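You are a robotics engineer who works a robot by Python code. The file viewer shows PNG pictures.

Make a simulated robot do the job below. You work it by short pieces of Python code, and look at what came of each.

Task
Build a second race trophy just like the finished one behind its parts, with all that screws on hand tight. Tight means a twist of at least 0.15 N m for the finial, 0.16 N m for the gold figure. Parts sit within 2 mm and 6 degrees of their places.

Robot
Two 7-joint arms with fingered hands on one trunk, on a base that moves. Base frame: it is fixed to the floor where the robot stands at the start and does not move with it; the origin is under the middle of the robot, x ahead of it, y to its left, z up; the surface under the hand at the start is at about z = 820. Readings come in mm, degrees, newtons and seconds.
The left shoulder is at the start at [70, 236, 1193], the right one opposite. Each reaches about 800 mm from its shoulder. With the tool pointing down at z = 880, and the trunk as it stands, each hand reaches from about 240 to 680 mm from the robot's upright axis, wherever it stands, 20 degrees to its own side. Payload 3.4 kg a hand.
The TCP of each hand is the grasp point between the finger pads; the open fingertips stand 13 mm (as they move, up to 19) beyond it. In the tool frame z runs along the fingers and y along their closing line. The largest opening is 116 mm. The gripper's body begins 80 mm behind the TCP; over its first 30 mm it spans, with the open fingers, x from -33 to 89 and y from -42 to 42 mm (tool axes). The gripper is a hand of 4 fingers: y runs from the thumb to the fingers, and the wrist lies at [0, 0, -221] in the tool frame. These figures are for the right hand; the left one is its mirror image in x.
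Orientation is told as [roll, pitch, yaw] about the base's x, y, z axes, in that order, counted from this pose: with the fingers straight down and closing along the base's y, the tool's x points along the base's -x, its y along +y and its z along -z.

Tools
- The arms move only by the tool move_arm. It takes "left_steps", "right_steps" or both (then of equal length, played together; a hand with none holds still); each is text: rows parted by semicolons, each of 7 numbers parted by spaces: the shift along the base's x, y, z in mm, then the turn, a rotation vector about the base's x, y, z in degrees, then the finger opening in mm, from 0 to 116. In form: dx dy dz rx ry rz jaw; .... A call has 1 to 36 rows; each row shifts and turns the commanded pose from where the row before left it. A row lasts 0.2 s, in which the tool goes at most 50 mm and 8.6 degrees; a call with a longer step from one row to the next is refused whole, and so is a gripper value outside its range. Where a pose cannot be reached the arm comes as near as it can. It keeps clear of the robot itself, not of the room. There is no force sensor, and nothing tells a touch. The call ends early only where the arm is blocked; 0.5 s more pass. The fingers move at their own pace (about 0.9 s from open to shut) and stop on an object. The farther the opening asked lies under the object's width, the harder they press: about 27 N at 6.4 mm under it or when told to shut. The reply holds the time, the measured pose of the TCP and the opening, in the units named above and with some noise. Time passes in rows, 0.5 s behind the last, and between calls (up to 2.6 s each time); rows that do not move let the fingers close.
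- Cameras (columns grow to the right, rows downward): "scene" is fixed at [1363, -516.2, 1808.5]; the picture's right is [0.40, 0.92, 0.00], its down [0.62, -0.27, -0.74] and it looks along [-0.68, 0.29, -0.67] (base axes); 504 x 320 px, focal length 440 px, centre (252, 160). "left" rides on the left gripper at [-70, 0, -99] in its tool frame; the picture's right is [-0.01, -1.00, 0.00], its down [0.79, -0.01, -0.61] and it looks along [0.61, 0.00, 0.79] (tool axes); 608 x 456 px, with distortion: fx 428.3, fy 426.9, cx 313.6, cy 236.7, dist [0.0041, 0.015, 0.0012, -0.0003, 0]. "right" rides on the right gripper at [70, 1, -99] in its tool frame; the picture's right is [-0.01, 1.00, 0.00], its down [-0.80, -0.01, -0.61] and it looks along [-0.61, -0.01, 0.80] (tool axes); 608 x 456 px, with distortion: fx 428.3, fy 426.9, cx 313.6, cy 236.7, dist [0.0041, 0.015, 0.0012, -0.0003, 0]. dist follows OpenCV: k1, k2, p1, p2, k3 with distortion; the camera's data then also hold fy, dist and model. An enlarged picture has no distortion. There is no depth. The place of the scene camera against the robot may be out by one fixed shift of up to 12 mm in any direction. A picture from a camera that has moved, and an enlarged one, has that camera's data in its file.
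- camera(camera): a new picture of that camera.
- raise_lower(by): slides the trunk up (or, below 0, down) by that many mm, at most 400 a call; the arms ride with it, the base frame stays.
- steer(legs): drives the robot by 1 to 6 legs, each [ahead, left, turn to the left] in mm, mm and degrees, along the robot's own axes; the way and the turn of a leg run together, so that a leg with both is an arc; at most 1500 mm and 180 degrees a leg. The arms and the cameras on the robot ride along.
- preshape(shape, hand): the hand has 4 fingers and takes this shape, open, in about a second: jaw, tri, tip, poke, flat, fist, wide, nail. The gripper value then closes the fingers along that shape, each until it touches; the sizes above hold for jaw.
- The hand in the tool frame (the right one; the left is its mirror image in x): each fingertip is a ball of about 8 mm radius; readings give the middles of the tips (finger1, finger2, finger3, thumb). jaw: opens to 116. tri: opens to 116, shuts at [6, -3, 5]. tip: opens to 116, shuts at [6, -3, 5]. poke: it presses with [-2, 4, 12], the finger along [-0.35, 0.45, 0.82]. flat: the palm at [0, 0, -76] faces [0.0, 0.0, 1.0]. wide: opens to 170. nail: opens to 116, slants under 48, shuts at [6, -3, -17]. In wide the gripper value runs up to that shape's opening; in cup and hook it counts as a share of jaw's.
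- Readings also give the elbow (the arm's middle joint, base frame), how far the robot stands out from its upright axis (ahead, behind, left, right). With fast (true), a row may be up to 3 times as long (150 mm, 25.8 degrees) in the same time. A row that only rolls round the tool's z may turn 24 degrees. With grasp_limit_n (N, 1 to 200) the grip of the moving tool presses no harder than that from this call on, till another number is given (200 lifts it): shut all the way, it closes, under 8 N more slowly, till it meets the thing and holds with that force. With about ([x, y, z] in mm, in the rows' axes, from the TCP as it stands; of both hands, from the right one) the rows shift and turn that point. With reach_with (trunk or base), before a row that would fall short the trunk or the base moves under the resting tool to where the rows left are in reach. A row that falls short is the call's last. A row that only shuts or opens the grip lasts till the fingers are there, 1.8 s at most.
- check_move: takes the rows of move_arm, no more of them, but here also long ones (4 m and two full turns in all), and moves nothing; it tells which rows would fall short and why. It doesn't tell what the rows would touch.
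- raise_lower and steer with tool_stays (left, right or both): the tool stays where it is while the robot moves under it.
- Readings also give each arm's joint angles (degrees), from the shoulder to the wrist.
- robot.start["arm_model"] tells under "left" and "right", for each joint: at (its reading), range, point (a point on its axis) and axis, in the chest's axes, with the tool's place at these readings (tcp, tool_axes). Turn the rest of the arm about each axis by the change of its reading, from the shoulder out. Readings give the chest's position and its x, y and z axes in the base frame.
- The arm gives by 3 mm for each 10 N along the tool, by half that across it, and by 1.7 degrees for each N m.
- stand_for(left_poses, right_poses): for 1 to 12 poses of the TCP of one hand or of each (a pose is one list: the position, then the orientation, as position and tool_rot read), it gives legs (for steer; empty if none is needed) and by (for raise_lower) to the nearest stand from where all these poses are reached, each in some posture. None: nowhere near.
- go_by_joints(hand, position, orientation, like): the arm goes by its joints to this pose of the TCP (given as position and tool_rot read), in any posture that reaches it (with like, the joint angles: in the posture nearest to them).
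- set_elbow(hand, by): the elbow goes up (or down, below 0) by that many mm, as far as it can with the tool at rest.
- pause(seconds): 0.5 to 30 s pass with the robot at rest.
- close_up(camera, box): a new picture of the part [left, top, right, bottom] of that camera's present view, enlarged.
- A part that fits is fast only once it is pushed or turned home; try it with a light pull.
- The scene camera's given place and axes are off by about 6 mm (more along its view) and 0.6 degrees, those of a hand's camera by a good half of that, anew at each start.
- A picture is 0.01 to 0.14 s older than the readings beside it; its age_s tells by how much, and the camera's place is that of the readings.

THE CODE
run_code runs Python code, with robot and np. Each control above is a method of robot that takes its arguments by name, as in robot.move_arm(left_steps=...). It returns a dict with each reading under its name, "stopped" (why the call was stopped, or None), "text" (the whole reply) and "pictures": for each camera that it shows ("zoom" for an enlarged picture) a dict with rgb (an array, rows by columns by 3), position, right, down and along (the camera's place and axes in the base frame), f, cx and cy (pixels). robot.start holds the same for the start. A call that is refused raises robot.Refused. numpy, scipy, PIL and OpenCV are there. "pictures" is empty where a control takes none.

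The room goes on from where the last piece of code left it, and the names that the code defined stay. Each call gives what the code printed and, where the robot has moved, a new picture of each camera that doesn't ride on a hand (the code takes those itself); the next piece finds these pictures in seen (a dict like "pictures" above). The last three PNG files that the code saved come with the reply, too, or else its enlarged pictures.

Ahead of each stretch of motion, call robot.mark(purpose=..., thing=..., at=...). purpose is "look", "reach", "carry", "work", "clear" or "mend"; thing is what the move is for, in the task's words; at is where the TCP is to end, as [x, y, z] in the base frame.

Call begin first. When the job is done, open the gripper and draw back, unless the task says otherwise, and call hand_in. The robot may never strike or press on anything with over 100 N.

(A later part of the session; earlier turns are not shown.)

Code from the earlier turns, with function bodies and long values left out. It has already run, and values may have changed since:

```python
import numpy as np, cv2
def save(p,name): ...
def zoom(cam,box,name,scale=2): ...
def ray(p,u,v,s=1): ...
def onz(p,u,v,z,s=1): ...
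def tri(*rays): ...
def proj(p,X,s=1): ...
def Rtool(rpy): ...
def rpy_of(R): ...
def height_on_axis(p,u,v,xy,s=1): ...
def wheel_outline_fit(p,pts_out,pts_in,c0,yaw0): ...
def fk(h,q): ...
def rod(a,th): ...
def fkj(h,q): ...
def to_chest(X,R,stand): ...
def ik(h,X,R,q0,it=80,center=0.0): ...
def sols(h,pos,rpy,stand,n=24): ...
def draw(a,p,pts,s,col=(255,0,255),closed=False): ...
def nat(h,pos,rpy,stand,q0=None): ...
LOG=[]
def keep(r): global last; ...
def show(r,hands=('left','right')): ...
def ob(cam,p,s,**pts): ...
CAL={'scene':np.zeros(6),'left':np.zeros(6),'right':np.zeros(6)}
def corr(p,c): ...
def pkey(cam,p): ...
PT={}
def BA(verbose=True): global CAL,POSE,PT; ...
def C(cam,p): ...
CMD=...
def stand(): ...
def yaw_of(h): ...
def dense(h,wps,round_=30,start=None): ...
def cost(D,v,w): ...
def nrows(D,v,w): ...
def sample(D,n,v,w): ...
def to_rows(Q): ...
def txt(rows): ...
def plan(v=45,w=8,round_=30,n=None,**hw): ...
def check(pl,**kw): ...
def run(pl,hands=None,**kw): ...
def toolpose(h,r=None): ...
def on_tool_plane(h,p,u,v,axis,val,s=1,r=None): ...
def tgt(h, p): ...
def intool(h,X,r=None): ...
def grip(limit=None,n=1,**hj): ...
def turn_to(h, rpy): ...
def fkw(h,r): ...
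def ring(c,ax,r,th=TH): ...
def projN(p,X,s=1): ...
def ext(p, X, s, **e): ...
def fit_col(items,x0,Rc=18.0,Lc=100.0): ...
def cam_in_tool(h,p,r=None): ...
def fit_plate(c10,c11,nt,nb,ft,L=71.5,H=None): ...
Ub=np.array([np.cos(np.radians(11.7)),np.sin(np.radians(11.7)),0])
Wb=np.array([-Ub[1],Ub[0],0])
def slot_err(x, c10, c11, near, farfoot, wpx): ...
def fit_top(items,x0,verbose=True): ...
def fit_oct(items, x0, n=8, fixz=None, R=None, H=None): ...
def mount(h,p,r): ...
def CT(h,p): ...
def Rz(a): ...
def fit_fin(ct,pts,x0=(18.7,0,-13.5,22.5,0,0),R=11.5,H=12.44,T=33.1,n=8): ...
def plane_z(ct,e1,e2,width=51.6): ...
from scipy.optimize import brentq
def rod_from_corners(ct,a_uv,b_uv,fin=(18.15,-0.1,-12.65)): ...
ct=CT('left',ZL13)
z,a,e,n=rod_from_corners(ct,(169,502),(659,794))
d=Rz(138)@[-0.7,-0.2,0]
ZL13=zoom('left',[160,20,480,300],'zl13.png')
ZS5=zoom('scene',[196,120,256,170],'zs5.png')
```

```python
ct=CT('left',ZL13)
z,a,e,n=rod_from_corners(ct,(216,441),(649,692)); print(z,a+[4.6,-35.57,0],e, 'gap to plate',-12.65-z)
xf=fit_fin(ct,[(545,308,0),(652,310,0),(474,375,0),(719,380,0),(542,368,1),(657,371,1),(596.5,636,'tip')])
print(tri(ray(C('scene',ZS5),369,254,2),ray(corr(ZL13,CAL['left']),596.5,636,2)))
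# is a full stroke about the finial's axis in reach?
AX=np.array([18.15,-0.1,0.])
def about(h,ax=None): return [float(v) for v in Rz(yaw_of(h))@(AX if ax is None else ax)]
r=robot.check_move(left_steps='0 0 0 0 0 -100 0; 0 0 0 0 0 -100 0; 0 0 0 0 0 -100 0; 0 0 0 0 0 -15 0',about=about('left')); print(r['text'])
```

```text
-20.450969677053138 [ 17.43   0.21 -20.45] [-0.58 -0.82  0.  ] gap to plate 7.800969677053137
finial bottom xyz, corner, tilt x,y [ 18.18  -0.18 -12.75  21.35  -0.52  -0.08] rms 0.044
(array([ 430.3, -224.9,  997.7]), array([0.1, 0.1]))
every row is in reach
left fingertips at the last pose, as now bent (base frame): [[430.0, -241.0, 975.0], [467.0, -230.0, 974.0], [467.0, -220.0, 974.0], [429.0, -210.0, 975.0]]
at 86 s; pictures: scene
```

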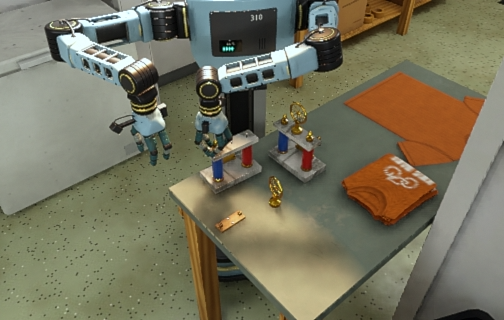

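```python
run({'left':np.array([[0,0,-1.5,0,0,0,0],[0,0,-1.5,0,0,0,0]],float)})
ZL13=zoom('left',[160,20,480,300],'zl13.png')
ZS5=zoom('scene',[196,120,256,170],'zs5.png')
print(fkj('left',np.array(last['left_joint angles']))[0])
```

```text
t 86.3 stopped: None | base [129.8, -20.8, -14.9] chest [132.7, -27.1, 1243.3]
  left [442.4, -238.0, 975.7] [0.2, 0.0, 138.0] open 12.9 q [95.2, -6.9, -102.2, 86.7, -84.1, 77.2, 155.4] 
     tips [[-19.3, 15.5, 3.4], [19.3, 5.7, 4.3], [19.1, -3.5, 4.7], [-18.2, -16.3, 3.4]]
   cmd left [ 444.3 -238.2  976. ] [  0.   0. 138.] meas-cmd [-1.9  0.2 -0.3]
1.62 times; it has an f, cx and cy of its own 693.0 293.5 351.6 (454, 608, 3)
6.40 times; it has an f, cx and cy of its own 2813.4 418.4 256.0 (320, 504, 3)
[ 351.79 -123.41 -264.49]
at 86 s; pictures: scene, zl13.png, zs5.png
```

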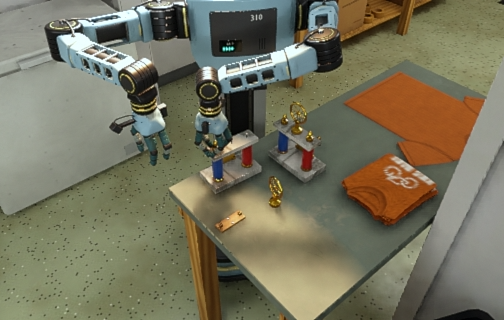

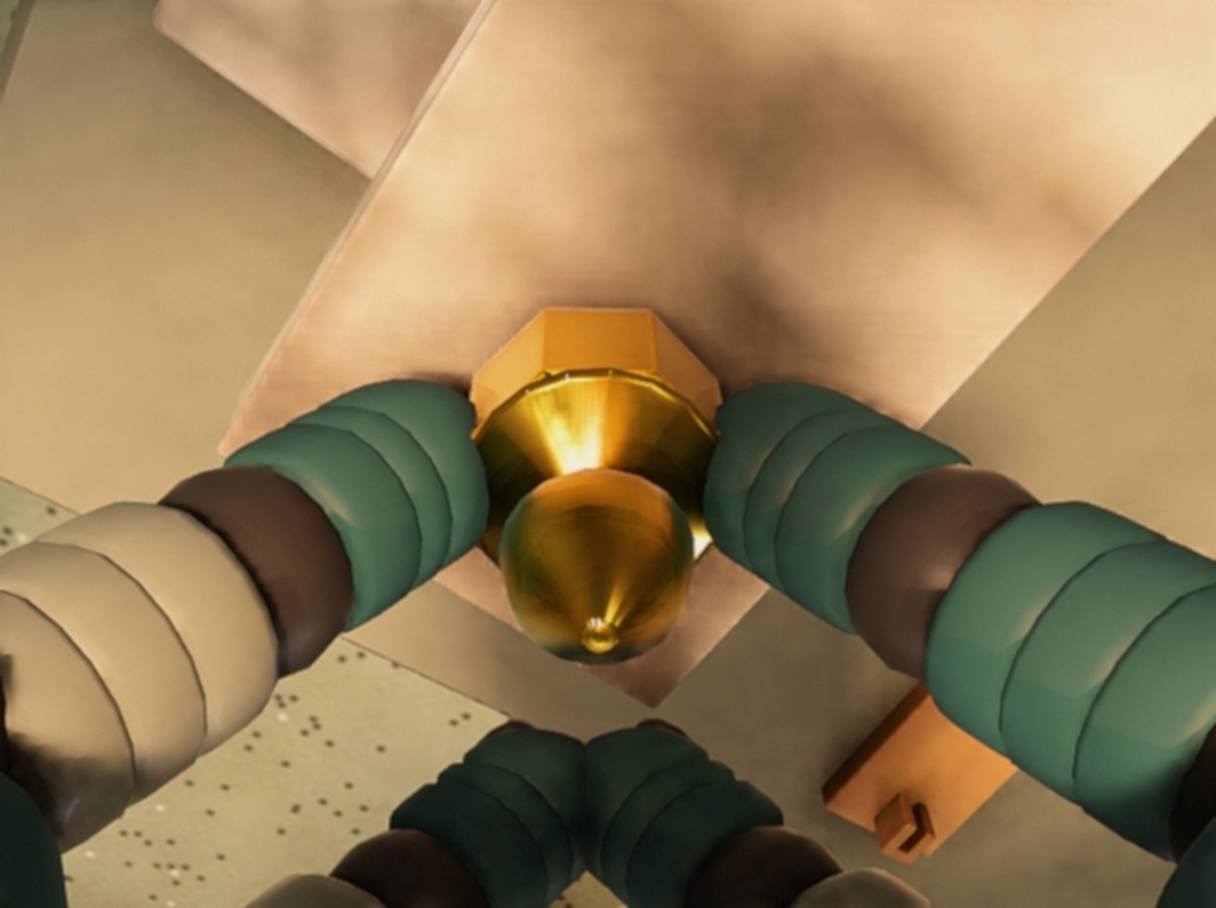

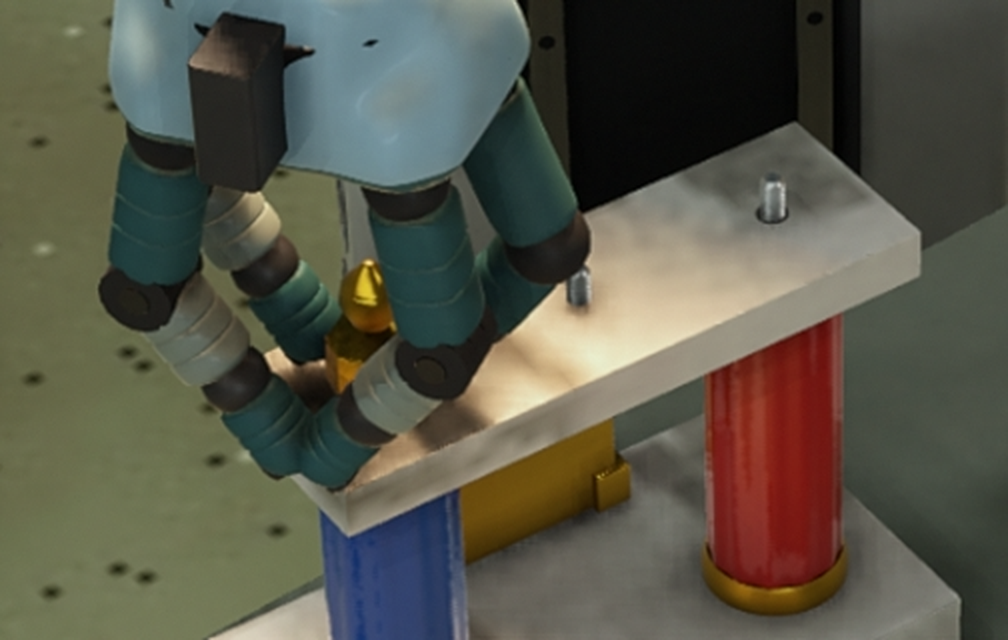

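```python
ct=CT('left',ZL13); z,a,e,n=rod_from_corners(ct,(219,451),(655,708)); print(z,a+[4.6,-35.57,0], 'gap',-12.7-z)
print(tri(ray(C('scene',ZS5),368,261,2),ray(corr(ZL13,CAL['left']),599,635,2)))
def spin(h,deg,dz=0,jaw=0,step=8.4,ax=None,shift=(0,0),ease=True,**kw):
    ab=np.array(about(h,ax)); n=int(np.ceil(abs(deg)/step+(0.9 if ease and abs(deg)>2*step else 0)))
    if n>36: n=36; assert abs(deg)/36<=step
    sp=np.ones(n)
    if ease and n>=4:
        k=max(0.55,min(1,(abs(deg)/step-(n-2))/2+1e-3)); sp[0]=sp[-1]=k
    sp/=sp.sum()
    rows=np.array([[shift[0]*s,shift[1]*s,dz*s,0,0,deg*s,jaw] for s in sp])
    r=robot.move_arm(**{h+'_steps':txt(rows)},about=[float(v) for v in ab],**kw)
    c=CMD[h]['p']+ab+[shift[0],shift[1],dz]; CMD[h]['R']=Rz(deg)@CMD[h]['R']; CMD[h]['p']=c-Rz(deg)@ab; CMD[h]['j']=jaw
    show(r,(h,)); print('   cmd',CMD[h]['p'].round(1),rpy_of(CMD[h]['R']).round(1),'meas-cmd',(np.array(r[h+'_position'])-CMD[h]['p']).round(1))
    extra=[l for l in r['text'].split('\n') if not any(l.startswith(k) for k in r.keys())]
    if extra: print('   ',extra)
    return r
robot.mark(purpose='work',thing='finial',at=[430,-225,970])
spin('left',-112,dz=-0.6)
ZL13=zoom('left',[160,20,480,300],'zl13.png')
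ZR12=zoom('right',[255,310,385,430],'zr12.png')
ZS5=zoom('scene',[196,120,256,170],'zs5.png')
```

```text
-17.829723168567696 [ 17.7   -0.65 -17.83] gap 5.129723168567697
(array([ 429.5, -224.9,  995. ]), array([0., 0.]))
t 89.8 stopped: None | base [129.8, -20.8, -14.9] chest [132.5, -26.9, 1243.3]
  left [413.8, -233.9, 975.5] [0.4, -0.2, 26.3] open 12.5 q [93.2, -7.7, -100.3, 90.8, -86.8, 79.5, 49.2] 
     tips [[-19.4, 15.1, 4.4], [19.3, 5.7, 4.3], [19.1, -3.5, 4.7], [-17.6, -14.9, 2.7]]
   cmd [ 414.5 -233.8  975.4] [ 0.  0. 26.] meas-cmd [-0.7 -0.1  0.1]
1.62 times; it has an f, cx and cy of its own 693.0 293.5 351.6 (454, 608, 3)
3.79 times; it has an f, cx and cy of its own 1623.0 279.7 -278.3 (454, 608, 3)
6.40 times; it has an f, cx and cy of its own 2813.4 418.4 256.0 (320, 504, 3)
at 90 s; pictures: scene, zl13.png, zr12.png, zs5.png
```

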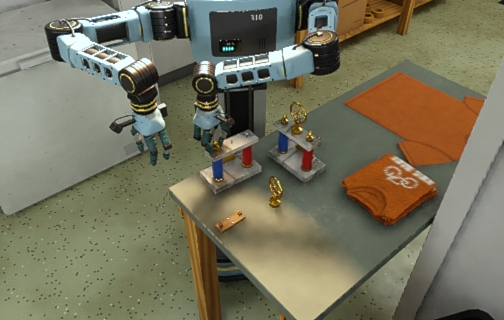

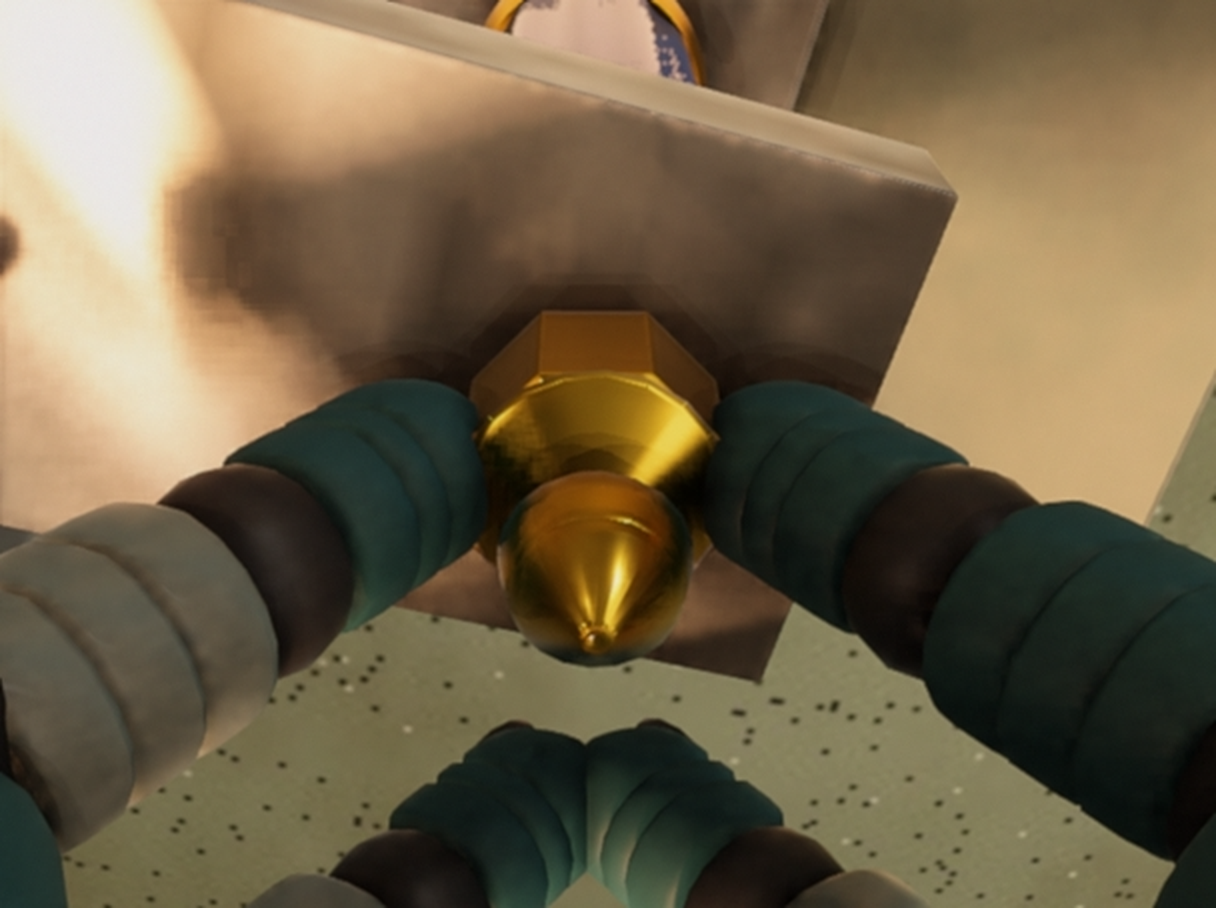

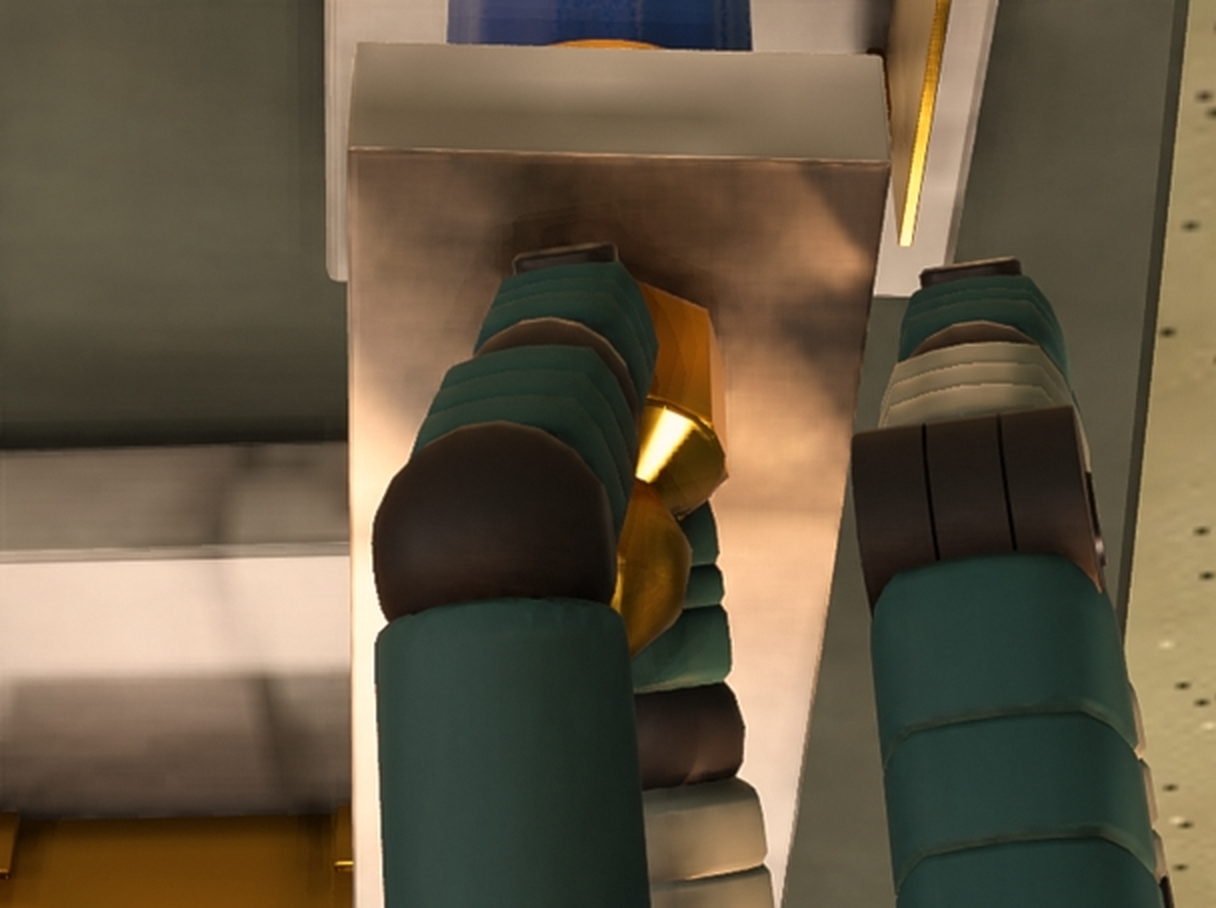

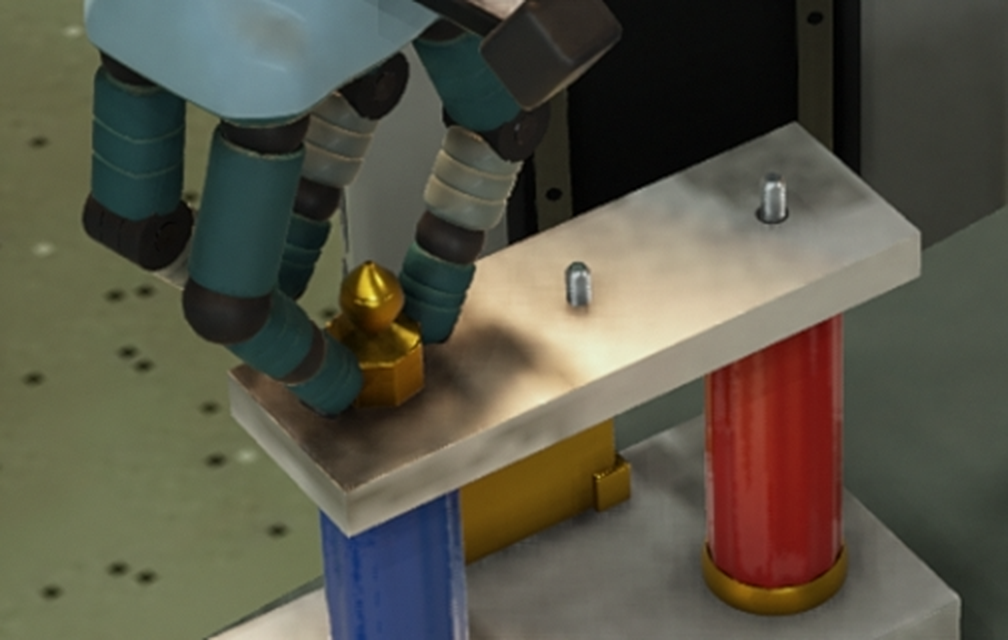

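```python
ct=CT('left',ZL13); z,a,e,n=rod_from_corners(ct,(958,196),(762,682)); print(z,a+25.8*e+25*n,a+25.8*e-25*n,'gap',-12.7-z)
xf=fit_fin(ct,[(541,311,0),(647,311,0),(471,381,0),(716,381,0),(538,372,1),(652,372,1),(596,638,'tip')])
print(tri(ray(C('scene',ZS5),371,263,2),ray(corr(ZL13,CAL['left']),596,638,2)), height_on_axis(C('scene',ZS5),371,263,PT['rRt'][:2],2), 'rod L tip',height_on_axis(C('scene',ZS5),773,177,PT['rLt'][:2],2))
print('foot front corner',height_on_axis(C('scene',ZS5),394,407,PT['rRt'][:2]+11.5*np.array([np.cos(np.radians(26-22.5)),np.sin(np.radians(26-22.5))]),2),'plate corner',height_on_axis(C('scene',ZS5),349,492,(PT['rRt']+25.8*Ub-25*Wb)[:2],2))
print(fkj('left',np.array(last['left_joint angles']))[0])
```

```text
-17.251902026850182 [  5.61 -48.38 -17.25] [ 17.64   0.16 -17.25] gap 4.551902026850183
finial bottom xyz, corner, tilt x,y [ 17.97  -0.01 -12.6   22.52  -0.29   0.17] rms 0.023
(array([ 431.4, -225.1,  996.3]), array([0.5, 0.5])) [ 430.45 -224.52  995.01] rod L tip [ 408.3  -117.19  969.16]
foot front corner [ 441.56 -225.    961.08] plate corner [ 461.   -243.05  957.56]
[ 321.54 -126.54 -265.7 ]
at 90 s; pictures: none, as the robot has not moved
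```

```python
spin('left',-203,dz=-1.2)
ZL13=zoom('left',[130,20,510,320],'zl13.png')
ZR12=zoom('right',[255,310,385,430],'zr12.png')
ZS5=zoom('scene',[196,120,256,170],'zs5.png')
```

```text
t 95.5 stopped: None | base [129.8, -20.8, -14.9] chest [132.6, -27.3, 1243.3]
  left [448.9, -225.8, 974.4] [0.2, -0.1, -176.9] open 12.3 q [91.1, -3.2, -98.9, 89.8, -88.9, 80.8, -159.0] 
     tips [[-18.7, 14.4, 2.7], [19.3, 5.7, 4.3], [19.1, -3.5, 4.7], [-19.1, -16.6, 3.0]]
   cmd [ 449.  -225.1  974.2] [   0.    0. -177.] meas-cmd [-0.1 -0.7  0.2]
1.51 times; it has an f, cx and cy of its own 646.8 294.1 328.1 (454, 608, 3)
3.79 times; it has an f, cx and cy of its own 1623.0 279.7 -278.3 (454, 608, 3)
6.40 times; it has an f, cx and cy of its own 2813.4 418.4 256.0 (320, 504, 3)
at 96 s; pictures: scene, zl13.png, zr12.png, zs5.png
```

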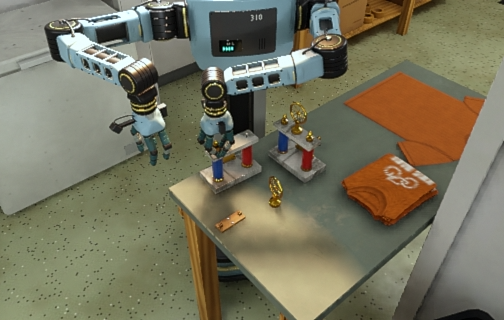

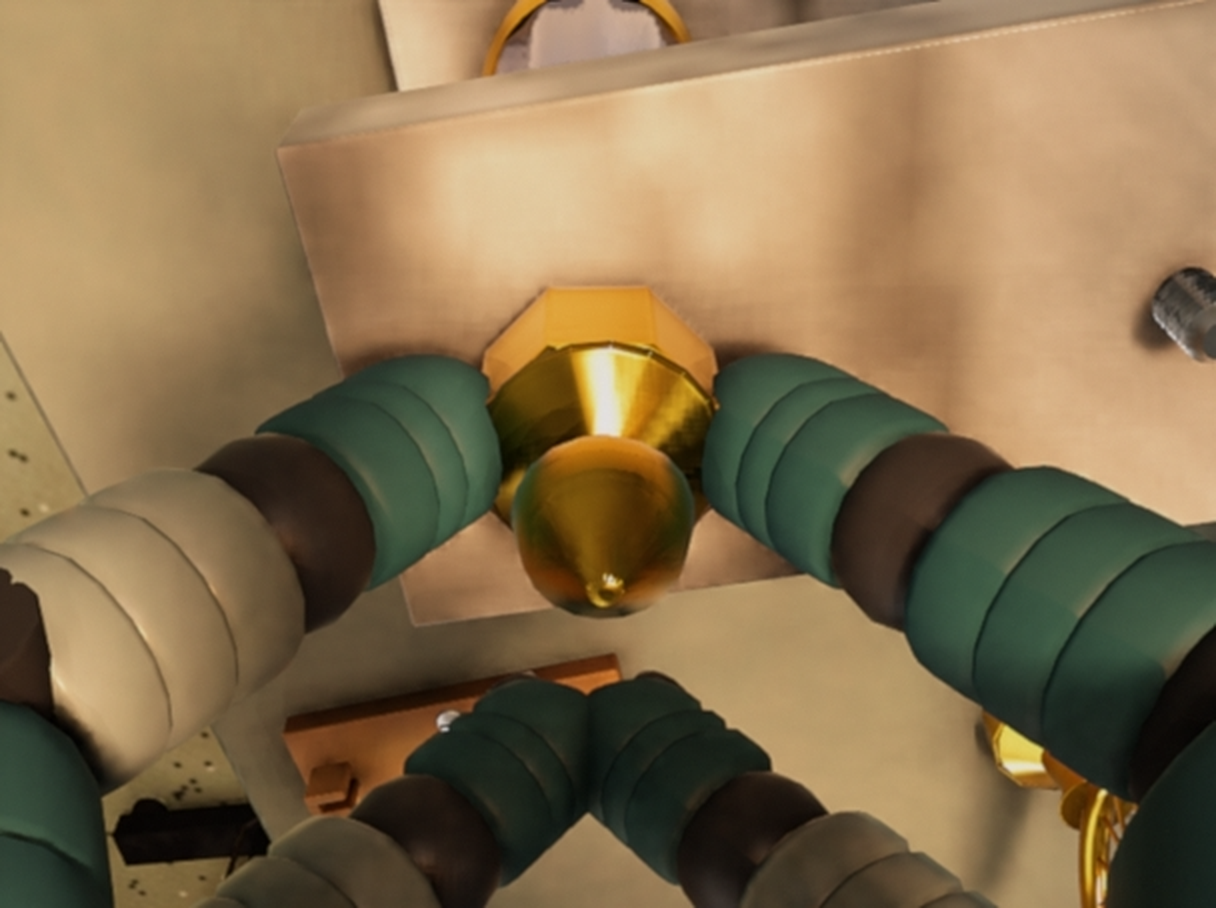

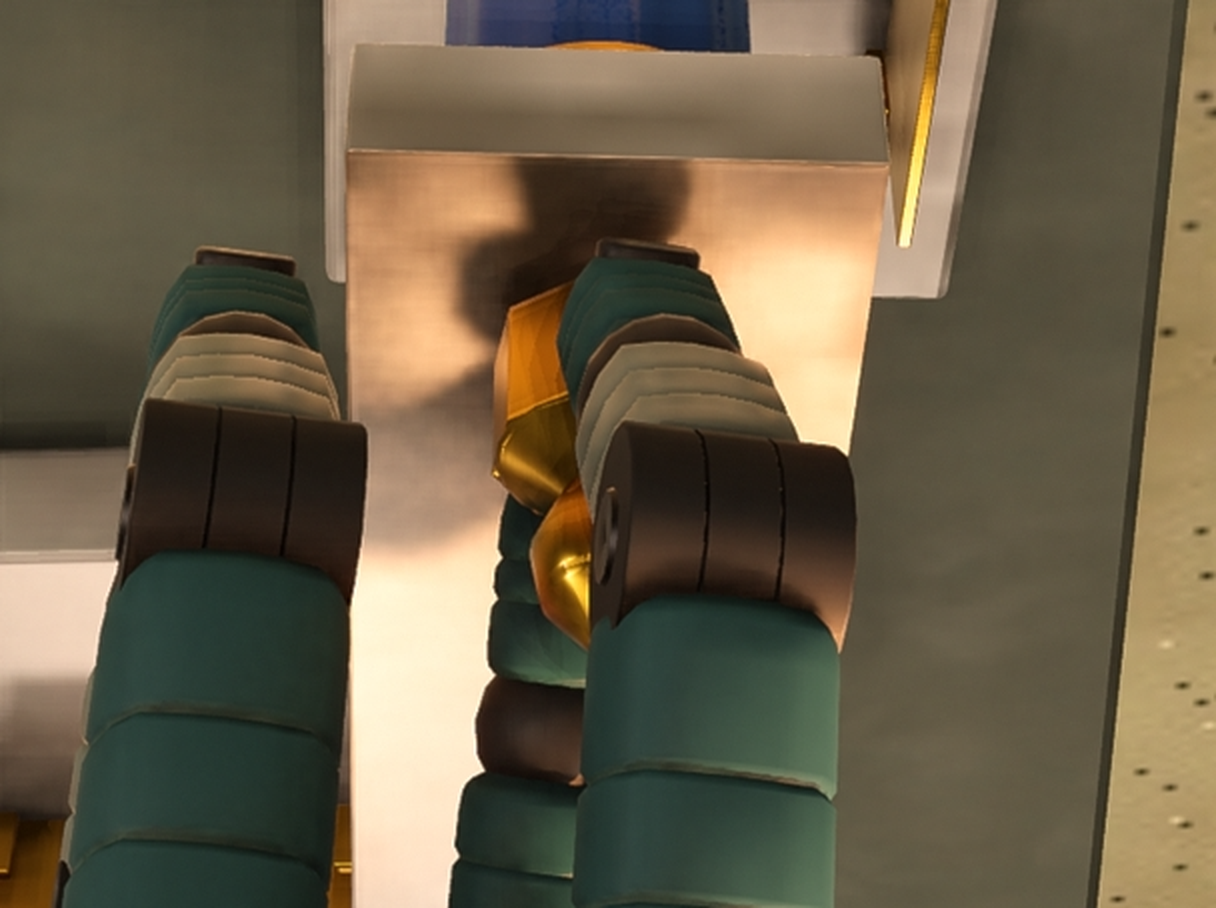

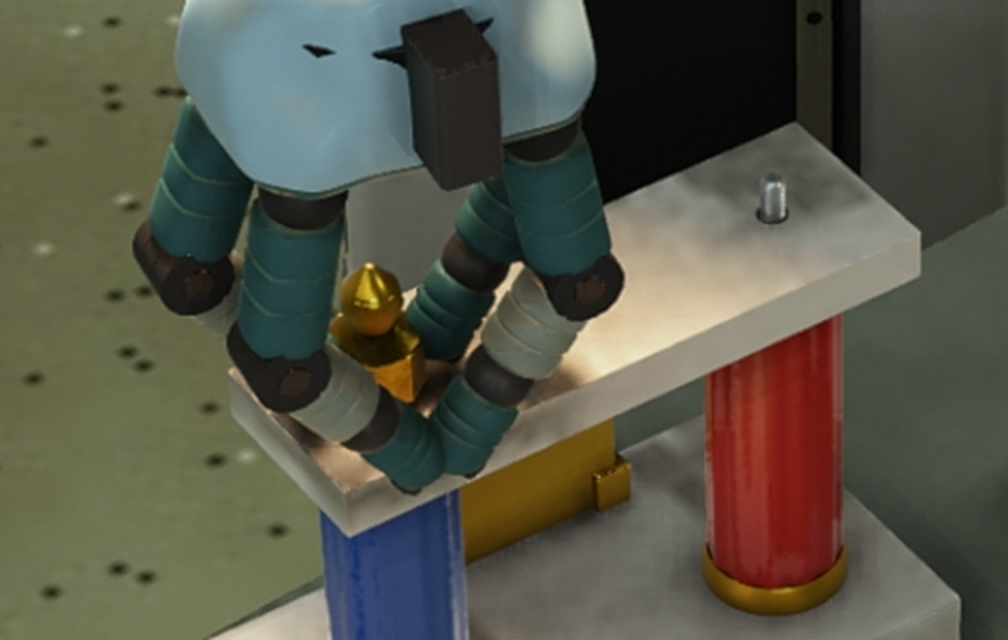

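```python
ct=CT('left',ZL13); z,a,e,n=rod_from_corners(ct,(277,148),(413,626)); print(z,a+25.8*e+25*n,a+25.8*e-25*n)
xf=fit_fin(ct,[(548,287,0),(648,286,0),(485,353,0),(713,351,0),(546,344,1),(654,344,1),(606,588,'tip')]); print('gap',xf[2]-z)
print(tri(ray(C('scene',ZS5),371,265,2),ray(corr(ZL13,CAL['left']),606,588,2)), height_on_axis(C('scene',ZS5),371,265,PT['rRt'][:2],2))
print(fkj('left',np.array(last['left_joint angles']))[0])
ZS7=zoom('scene',[207,132,228,156],'zs7.png')
```

```text
-16.103564095695226 [ 18.22  -1.04 -16.1 ] [ 10.76  48.4  -16.1 ]
finial bottom xyz, corner, tilt x,y [ 18.03  -0.45 -13.23  23.1    0.08   0.28] rms 0.077
gap 2.877797064598422
(array([ 429.2, -224.6,  993.3]), array([0.5, 0.5])) [ 430.44 -224.55  994.43]
[ 353.17 -108.78 -266.2 ]
13.33 times; it has an f, cx and cy of its own 5861.3 712.0 373.3 (320, 504, 3)
at 96 s; pictures: zs7.png
```

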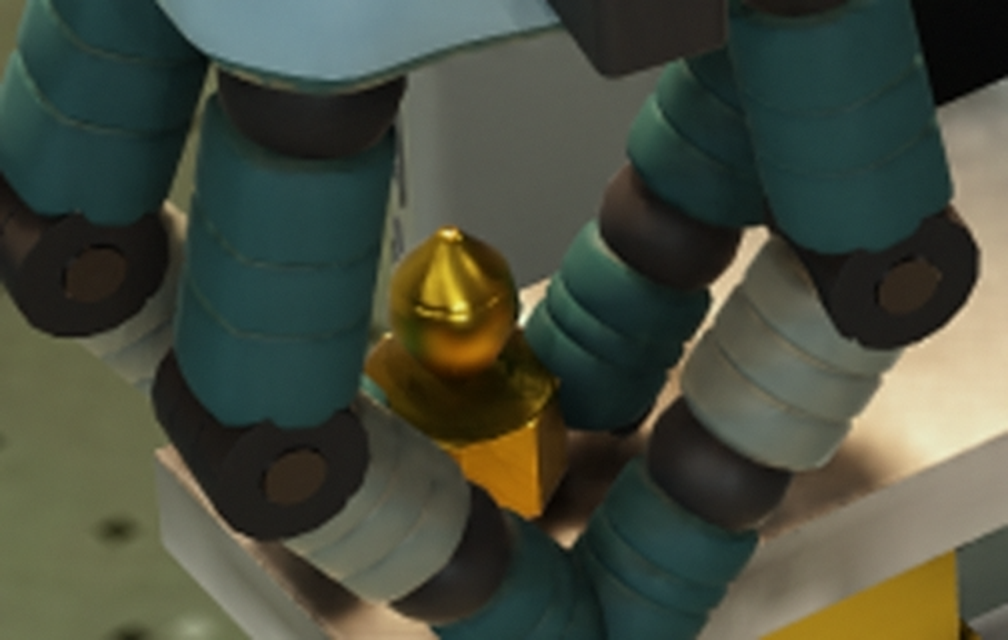

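```python
def unwind_rows(h,deg,dz=0,op=32,lift=4,ax=None,ax2=None,close=False):
    a0=np.array(about(h,ax)); a1=Rz(yaw_of(h)+deg)@(AX if ax2 is None else ax2)
    rows=[[0,0,0,0,0,0,op],[a0[0]*0.5,a0[1]*0.5,lift*0.7,0,0,3,op],[a0[0]*0.5,a0[1]*0.5,lift*0.3,0,0,8,op]]
    mid=deg-22; n=int(np.ceil(mid/23.5)); rows+=[[0,0,0,0,0,mid/n,op]]*n
    rows+=[[-a1[0]*0.55,-a1[1]*0.55,(dz-lift)*0.4,0,0,8,op],[-a1[0]*0.45,-a1[1]*0.45,(dz-lift)*0.6,0,0,3,op]]
    if close: rows+=[[0,0,0,0,0,0,op],[0,0,0,0,0,0,0]]
    return {h:np.array(rows,float)}
pl=unwind_rows('left',315,dz=-0.3,op=33)
try:
    r=check(pl)
    run(pl)
    ZL13=zoom('left',[160,20,480,300],'zl13.png')
    ZS5=zoom('scene',[196,120,256,170],'zs5.png')
except robot.Refused as e: print('refused',e)
```

```text
{'left': 18} every row is in reach
left fingertips at the last pose, as now bent (base frame): [[419.0, -236.0, 972.0], [453.0, -255.0, 971.0], [460.0, -248.0, 971.0], [440.0, -213.0, 972.0]]
t 100.4 stopped: None | base [129.8, -20.8, -14.9] chest [133.7, -28.3, 1241.4]
  left [443.5, -237.8, 976.7] [0.3, 0.1, 138.2] open 32.2 q [96.7, -7.2, -103.3, 86.7, -82.4, 76.1, 155.5] 
     tips [[-19.4, 24.1, 5.6], [18.6, 24.0, 5.2], [19.4, -23.8, 5.1], [-18.7, -24.5, 5.0]]
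   cmd left [ 444.3 -238.2  973.9] [  0.   0. 138.] meas-cmd [-0.8  0.4  2.8]
1.62 times; it has an f, cx and cy of its own 693.0 293.5 351.6 (454, 608, 3)
6.40 times; it has an f, cx and cy of its own 2813.4 418.4 256.0 (320, 504, 3)
at 100 s; pictures: scene, zl13.png, zs5.png
```

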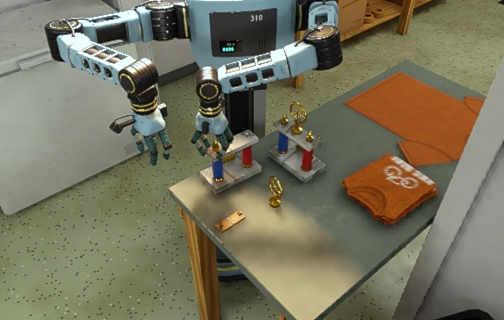

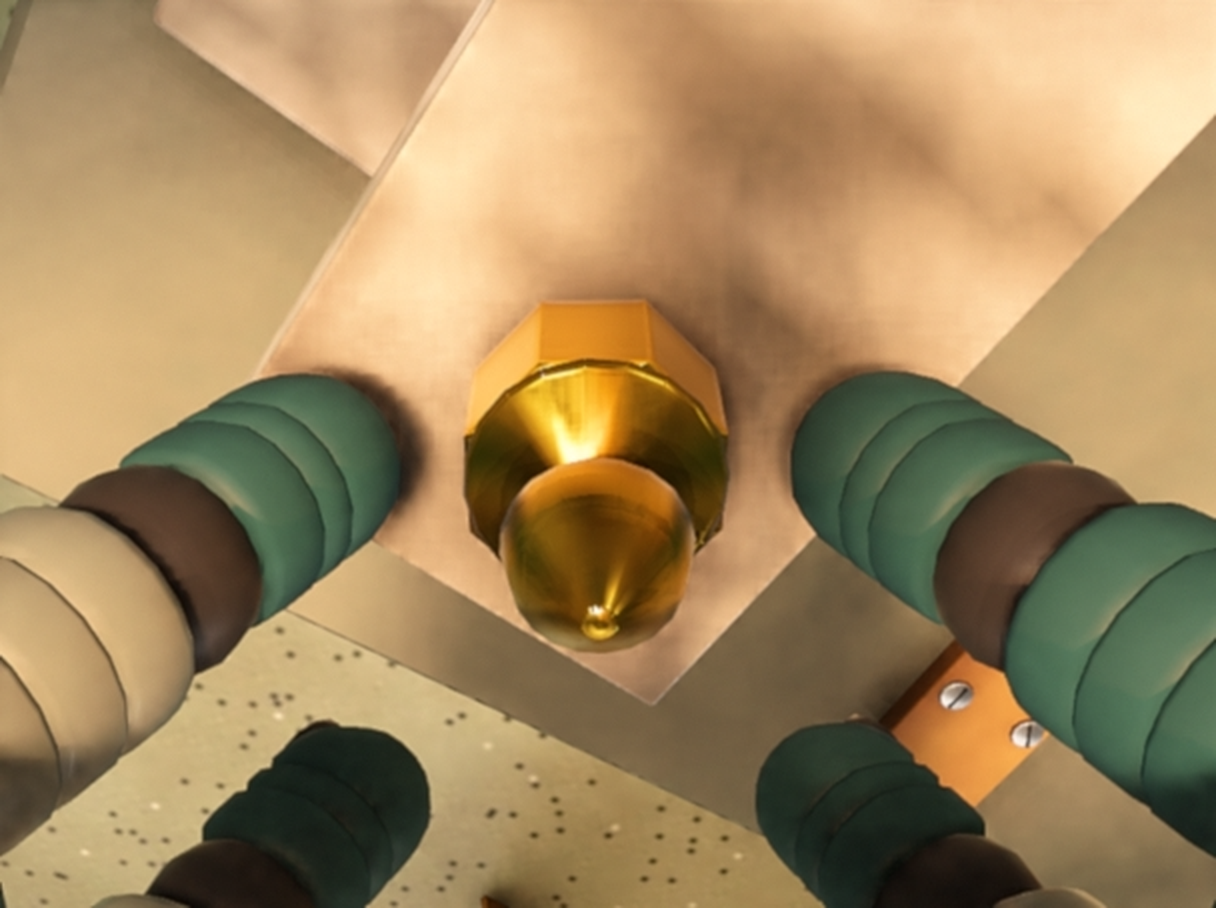

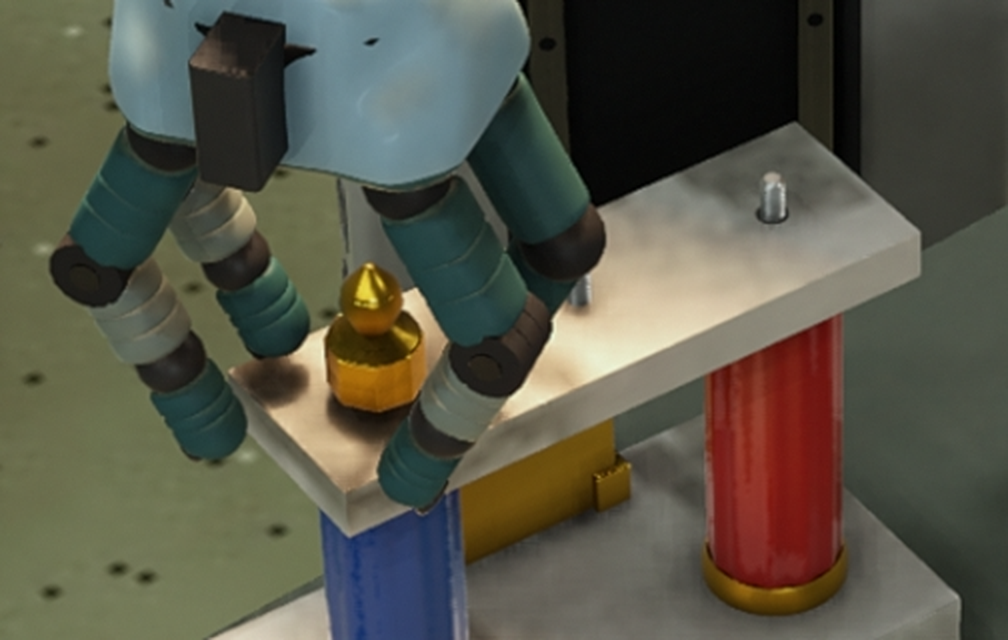

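```python
ct=CT('left',ZL13)
xf=fit_fin(ct,[(541,301,0),(645,299,0),(474,371,0),(715,366,0),(539,361,1),(652,358,1),(464,437,1),(728,432,1),(599,622,'tip')])
def fin_z(u,v,rod='rRt'): return height_on_axis(C('scene',ZS5),u,v,PT[rod][:2],2)[2]
print(fin_z(371,265))
AX=np.array([xf[0],-0.1,0]); AX[0]=np.clip(AX[0],17.6,18.8)
run({'left':np.array([[0,0,-1.8,0,0,0.5,27],[0,0,0,0,0,0,0]],float)},grasp_limit_n=20)
spin('left',-300,dz=-0.8)
ZL13=zoom('left',[130,20,510,320],'zl13.png')
ZS5=zoom('scene',[196,120,256,170],'zs5.png')
```

```text
finial bottom xyz, corner, tilt x,y [ 18.18  -0.19 -14.68  23.66  -0.11  -0.35] rms 0.055
994.4287603071556
t 101.8 stopped: None | base [129.8, -20.8, -14.9] chest [133.8, -28.3, 1241.4]
  left [443.9, -237.7, 973.9] [0.2, 0.0, 138.6] open 14.9 q [96.6, -7.3, -103.6, 86.7, -82.6, 75.9, 155.9] 
     tips [[-19.0, 19.0, 3.5], [19.7, 8.6, 4.3], [18.1, -7.3, 4.3], [-18.2, -17.9, 4.3]]
   cmd left [ 444.3 -238.2  972.1] [  0.    0.  138.5] meas-cmd [-0.4  0.5  1.8]
t 109.6 stopped: None | base [129.8, -20.8, -14.9] chest [133.4, -28.6, 1241.4]
  left [447.6, -220.4, 972.4] [-0.2, -0.2, -161.6] open 12.1 q [91.6, -2.6, -99.4, 90.9, -88.4, 80.5, -143.4] 
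     tips [[-18.4, 16.2, 4.3], [19.2, 5.0, 4.1], [18.6, -4.3, 3.4], [-18.0, -16.6, 3.1]]
   cmd [ 448.  -220.4  971.3] [   0.     0.  -161.5] meas-cmd [-0.4 -0.   1.1]
1.51 times; it has an f, cx and cy of its own 646.8 294.1 328.1 (454, 608, 3)
6.40 times; it has an f, cx and cy of its own 2813.4 418.4 256.0 (320, 504, 3)
at 110 s; pictures: scene, zl13.png, zs5.png
```

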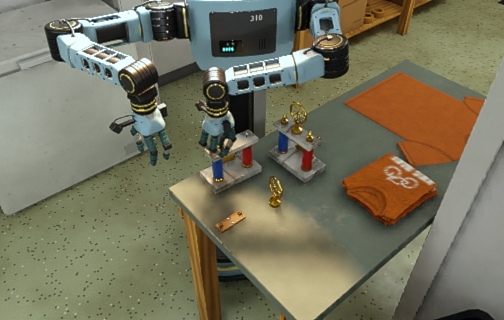

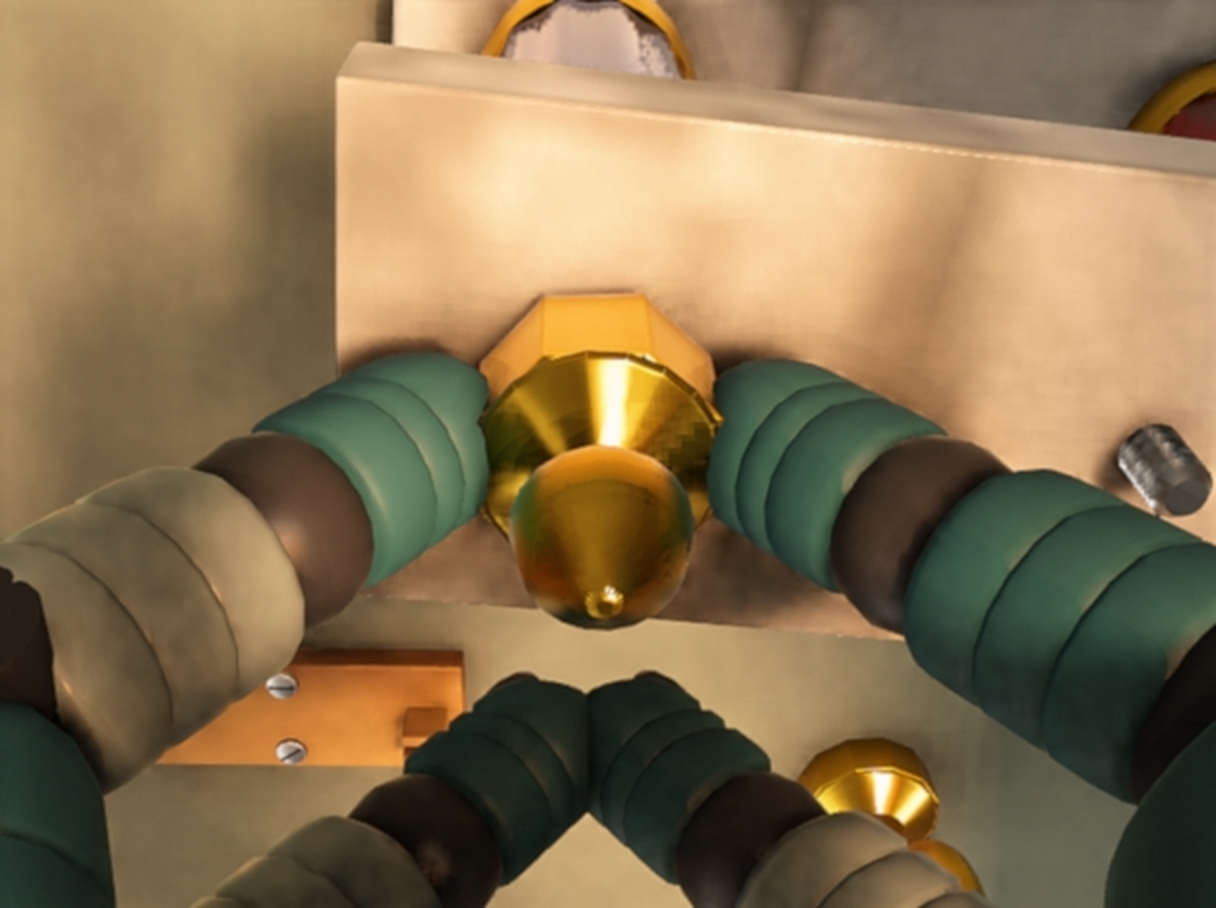

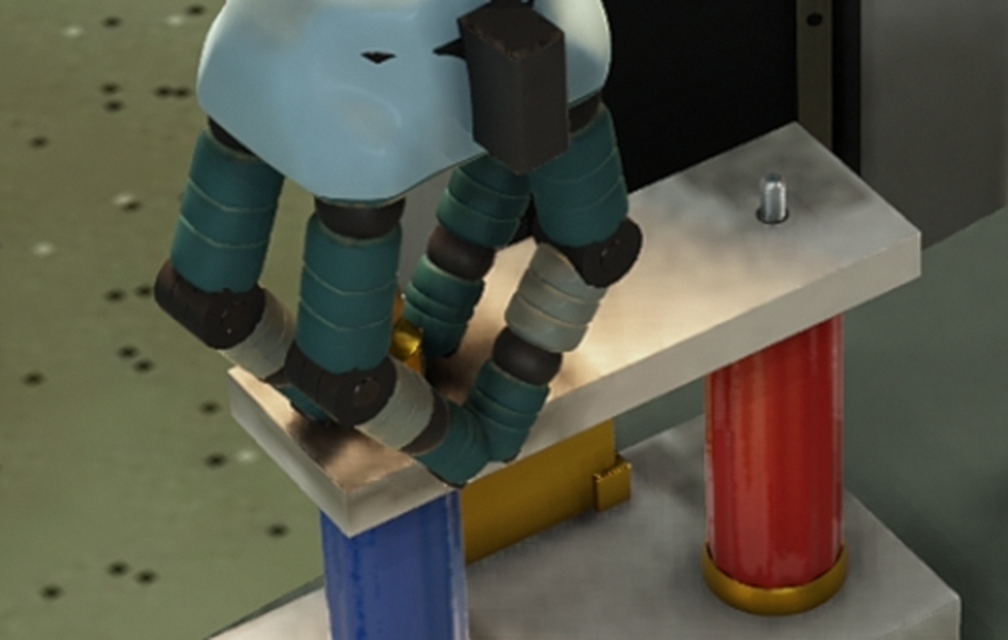

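```python
def spin_rows(h,deg,dz=0,jaw=0,step=8.5,yaw0=None,ax=None):
    ax=AX if ax is None else ax; y=yaw_of(h) if yaw0 is None else yaw0; n=int(np.ceil(abs(deg)/step)); rows=[]
    for i in range(n):
        d=Rz(y)@ax-Rz(y+deg/n)@ax; rows.append([d[0],d[1],dz/n,0,0,deg/n,jaw]); y+=deg/n
    return np.array(rows)
def unwind2(h,pre,deg,dz=0,op=33,lift=3,ax2=None):
    y=yaw_of(h)+pre; a0=Rz(y)@AX; a1=Rz(y+deg)@(AX if ax2 is None else ax2)
    rows=list(spin_rows(h,pre)) if pre else []
    rows+=[[0,0,0,0,0,0,op],[a0[0]*0.5,a0[1]*0.5,lift*0.7,0,0,3,op],[a0[0]*0.5,a0[1]*0.5,lift*0.3,0,0,8,op]]
    mid=deg-22; n=int(np.ceil(mid/23.5)); rows+=[[0,0,0,0,0,mid/n,op]]*n
    rows+=[[-a1[0]*0.55,-a1[1]*0.55,(dz-lift)*0.4,0,0,8,op],[-a1[0]*0.45,-a1[1]*0.45,(dz-lift)*0.6,0,0,3,op-3]]
    return {h:np.array(rows,float)}
run(unwind2('left',-15,315,dz=0))
ZL13=zoom('left',[160,20,480,300],'zl13.png')
ZS5=zoom('scene',[196,120,256,170],'zs5.png')
```

```text
t 115.0 stopped: None | base [129.8, -20.8, -14.9] chest [134.2, -27.2, 1241.7]
  left [443.9, -236.6, 973.5] [-0.1, -0.1, 138.4] open 29.2 q [97.3, -7.7, -104.6, 86.6, -81.7, 75.1, 155.7] 
     tips [[-19.1, 22.7, 5.0], [19.0, 22.7, 5.1], [18.3, -23.1, 4.5], [-19.1, -23.1, 5.4]]
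   cmd left [ 444.3 -238.2  971.3] [  0.    0.  138.5] meas-cmd [-0.4  1.6  2.2]
1.62 times; it has an f, cx and cy of its own 693.0 293.5 351.6 (454, 608, 3)
6.40 times; it has an f, cx and cy of its own 2813.4 418.4 256.0 (320, 504, 3)
at 115 s; pictures: scene, zl13.png, zs5.png
```

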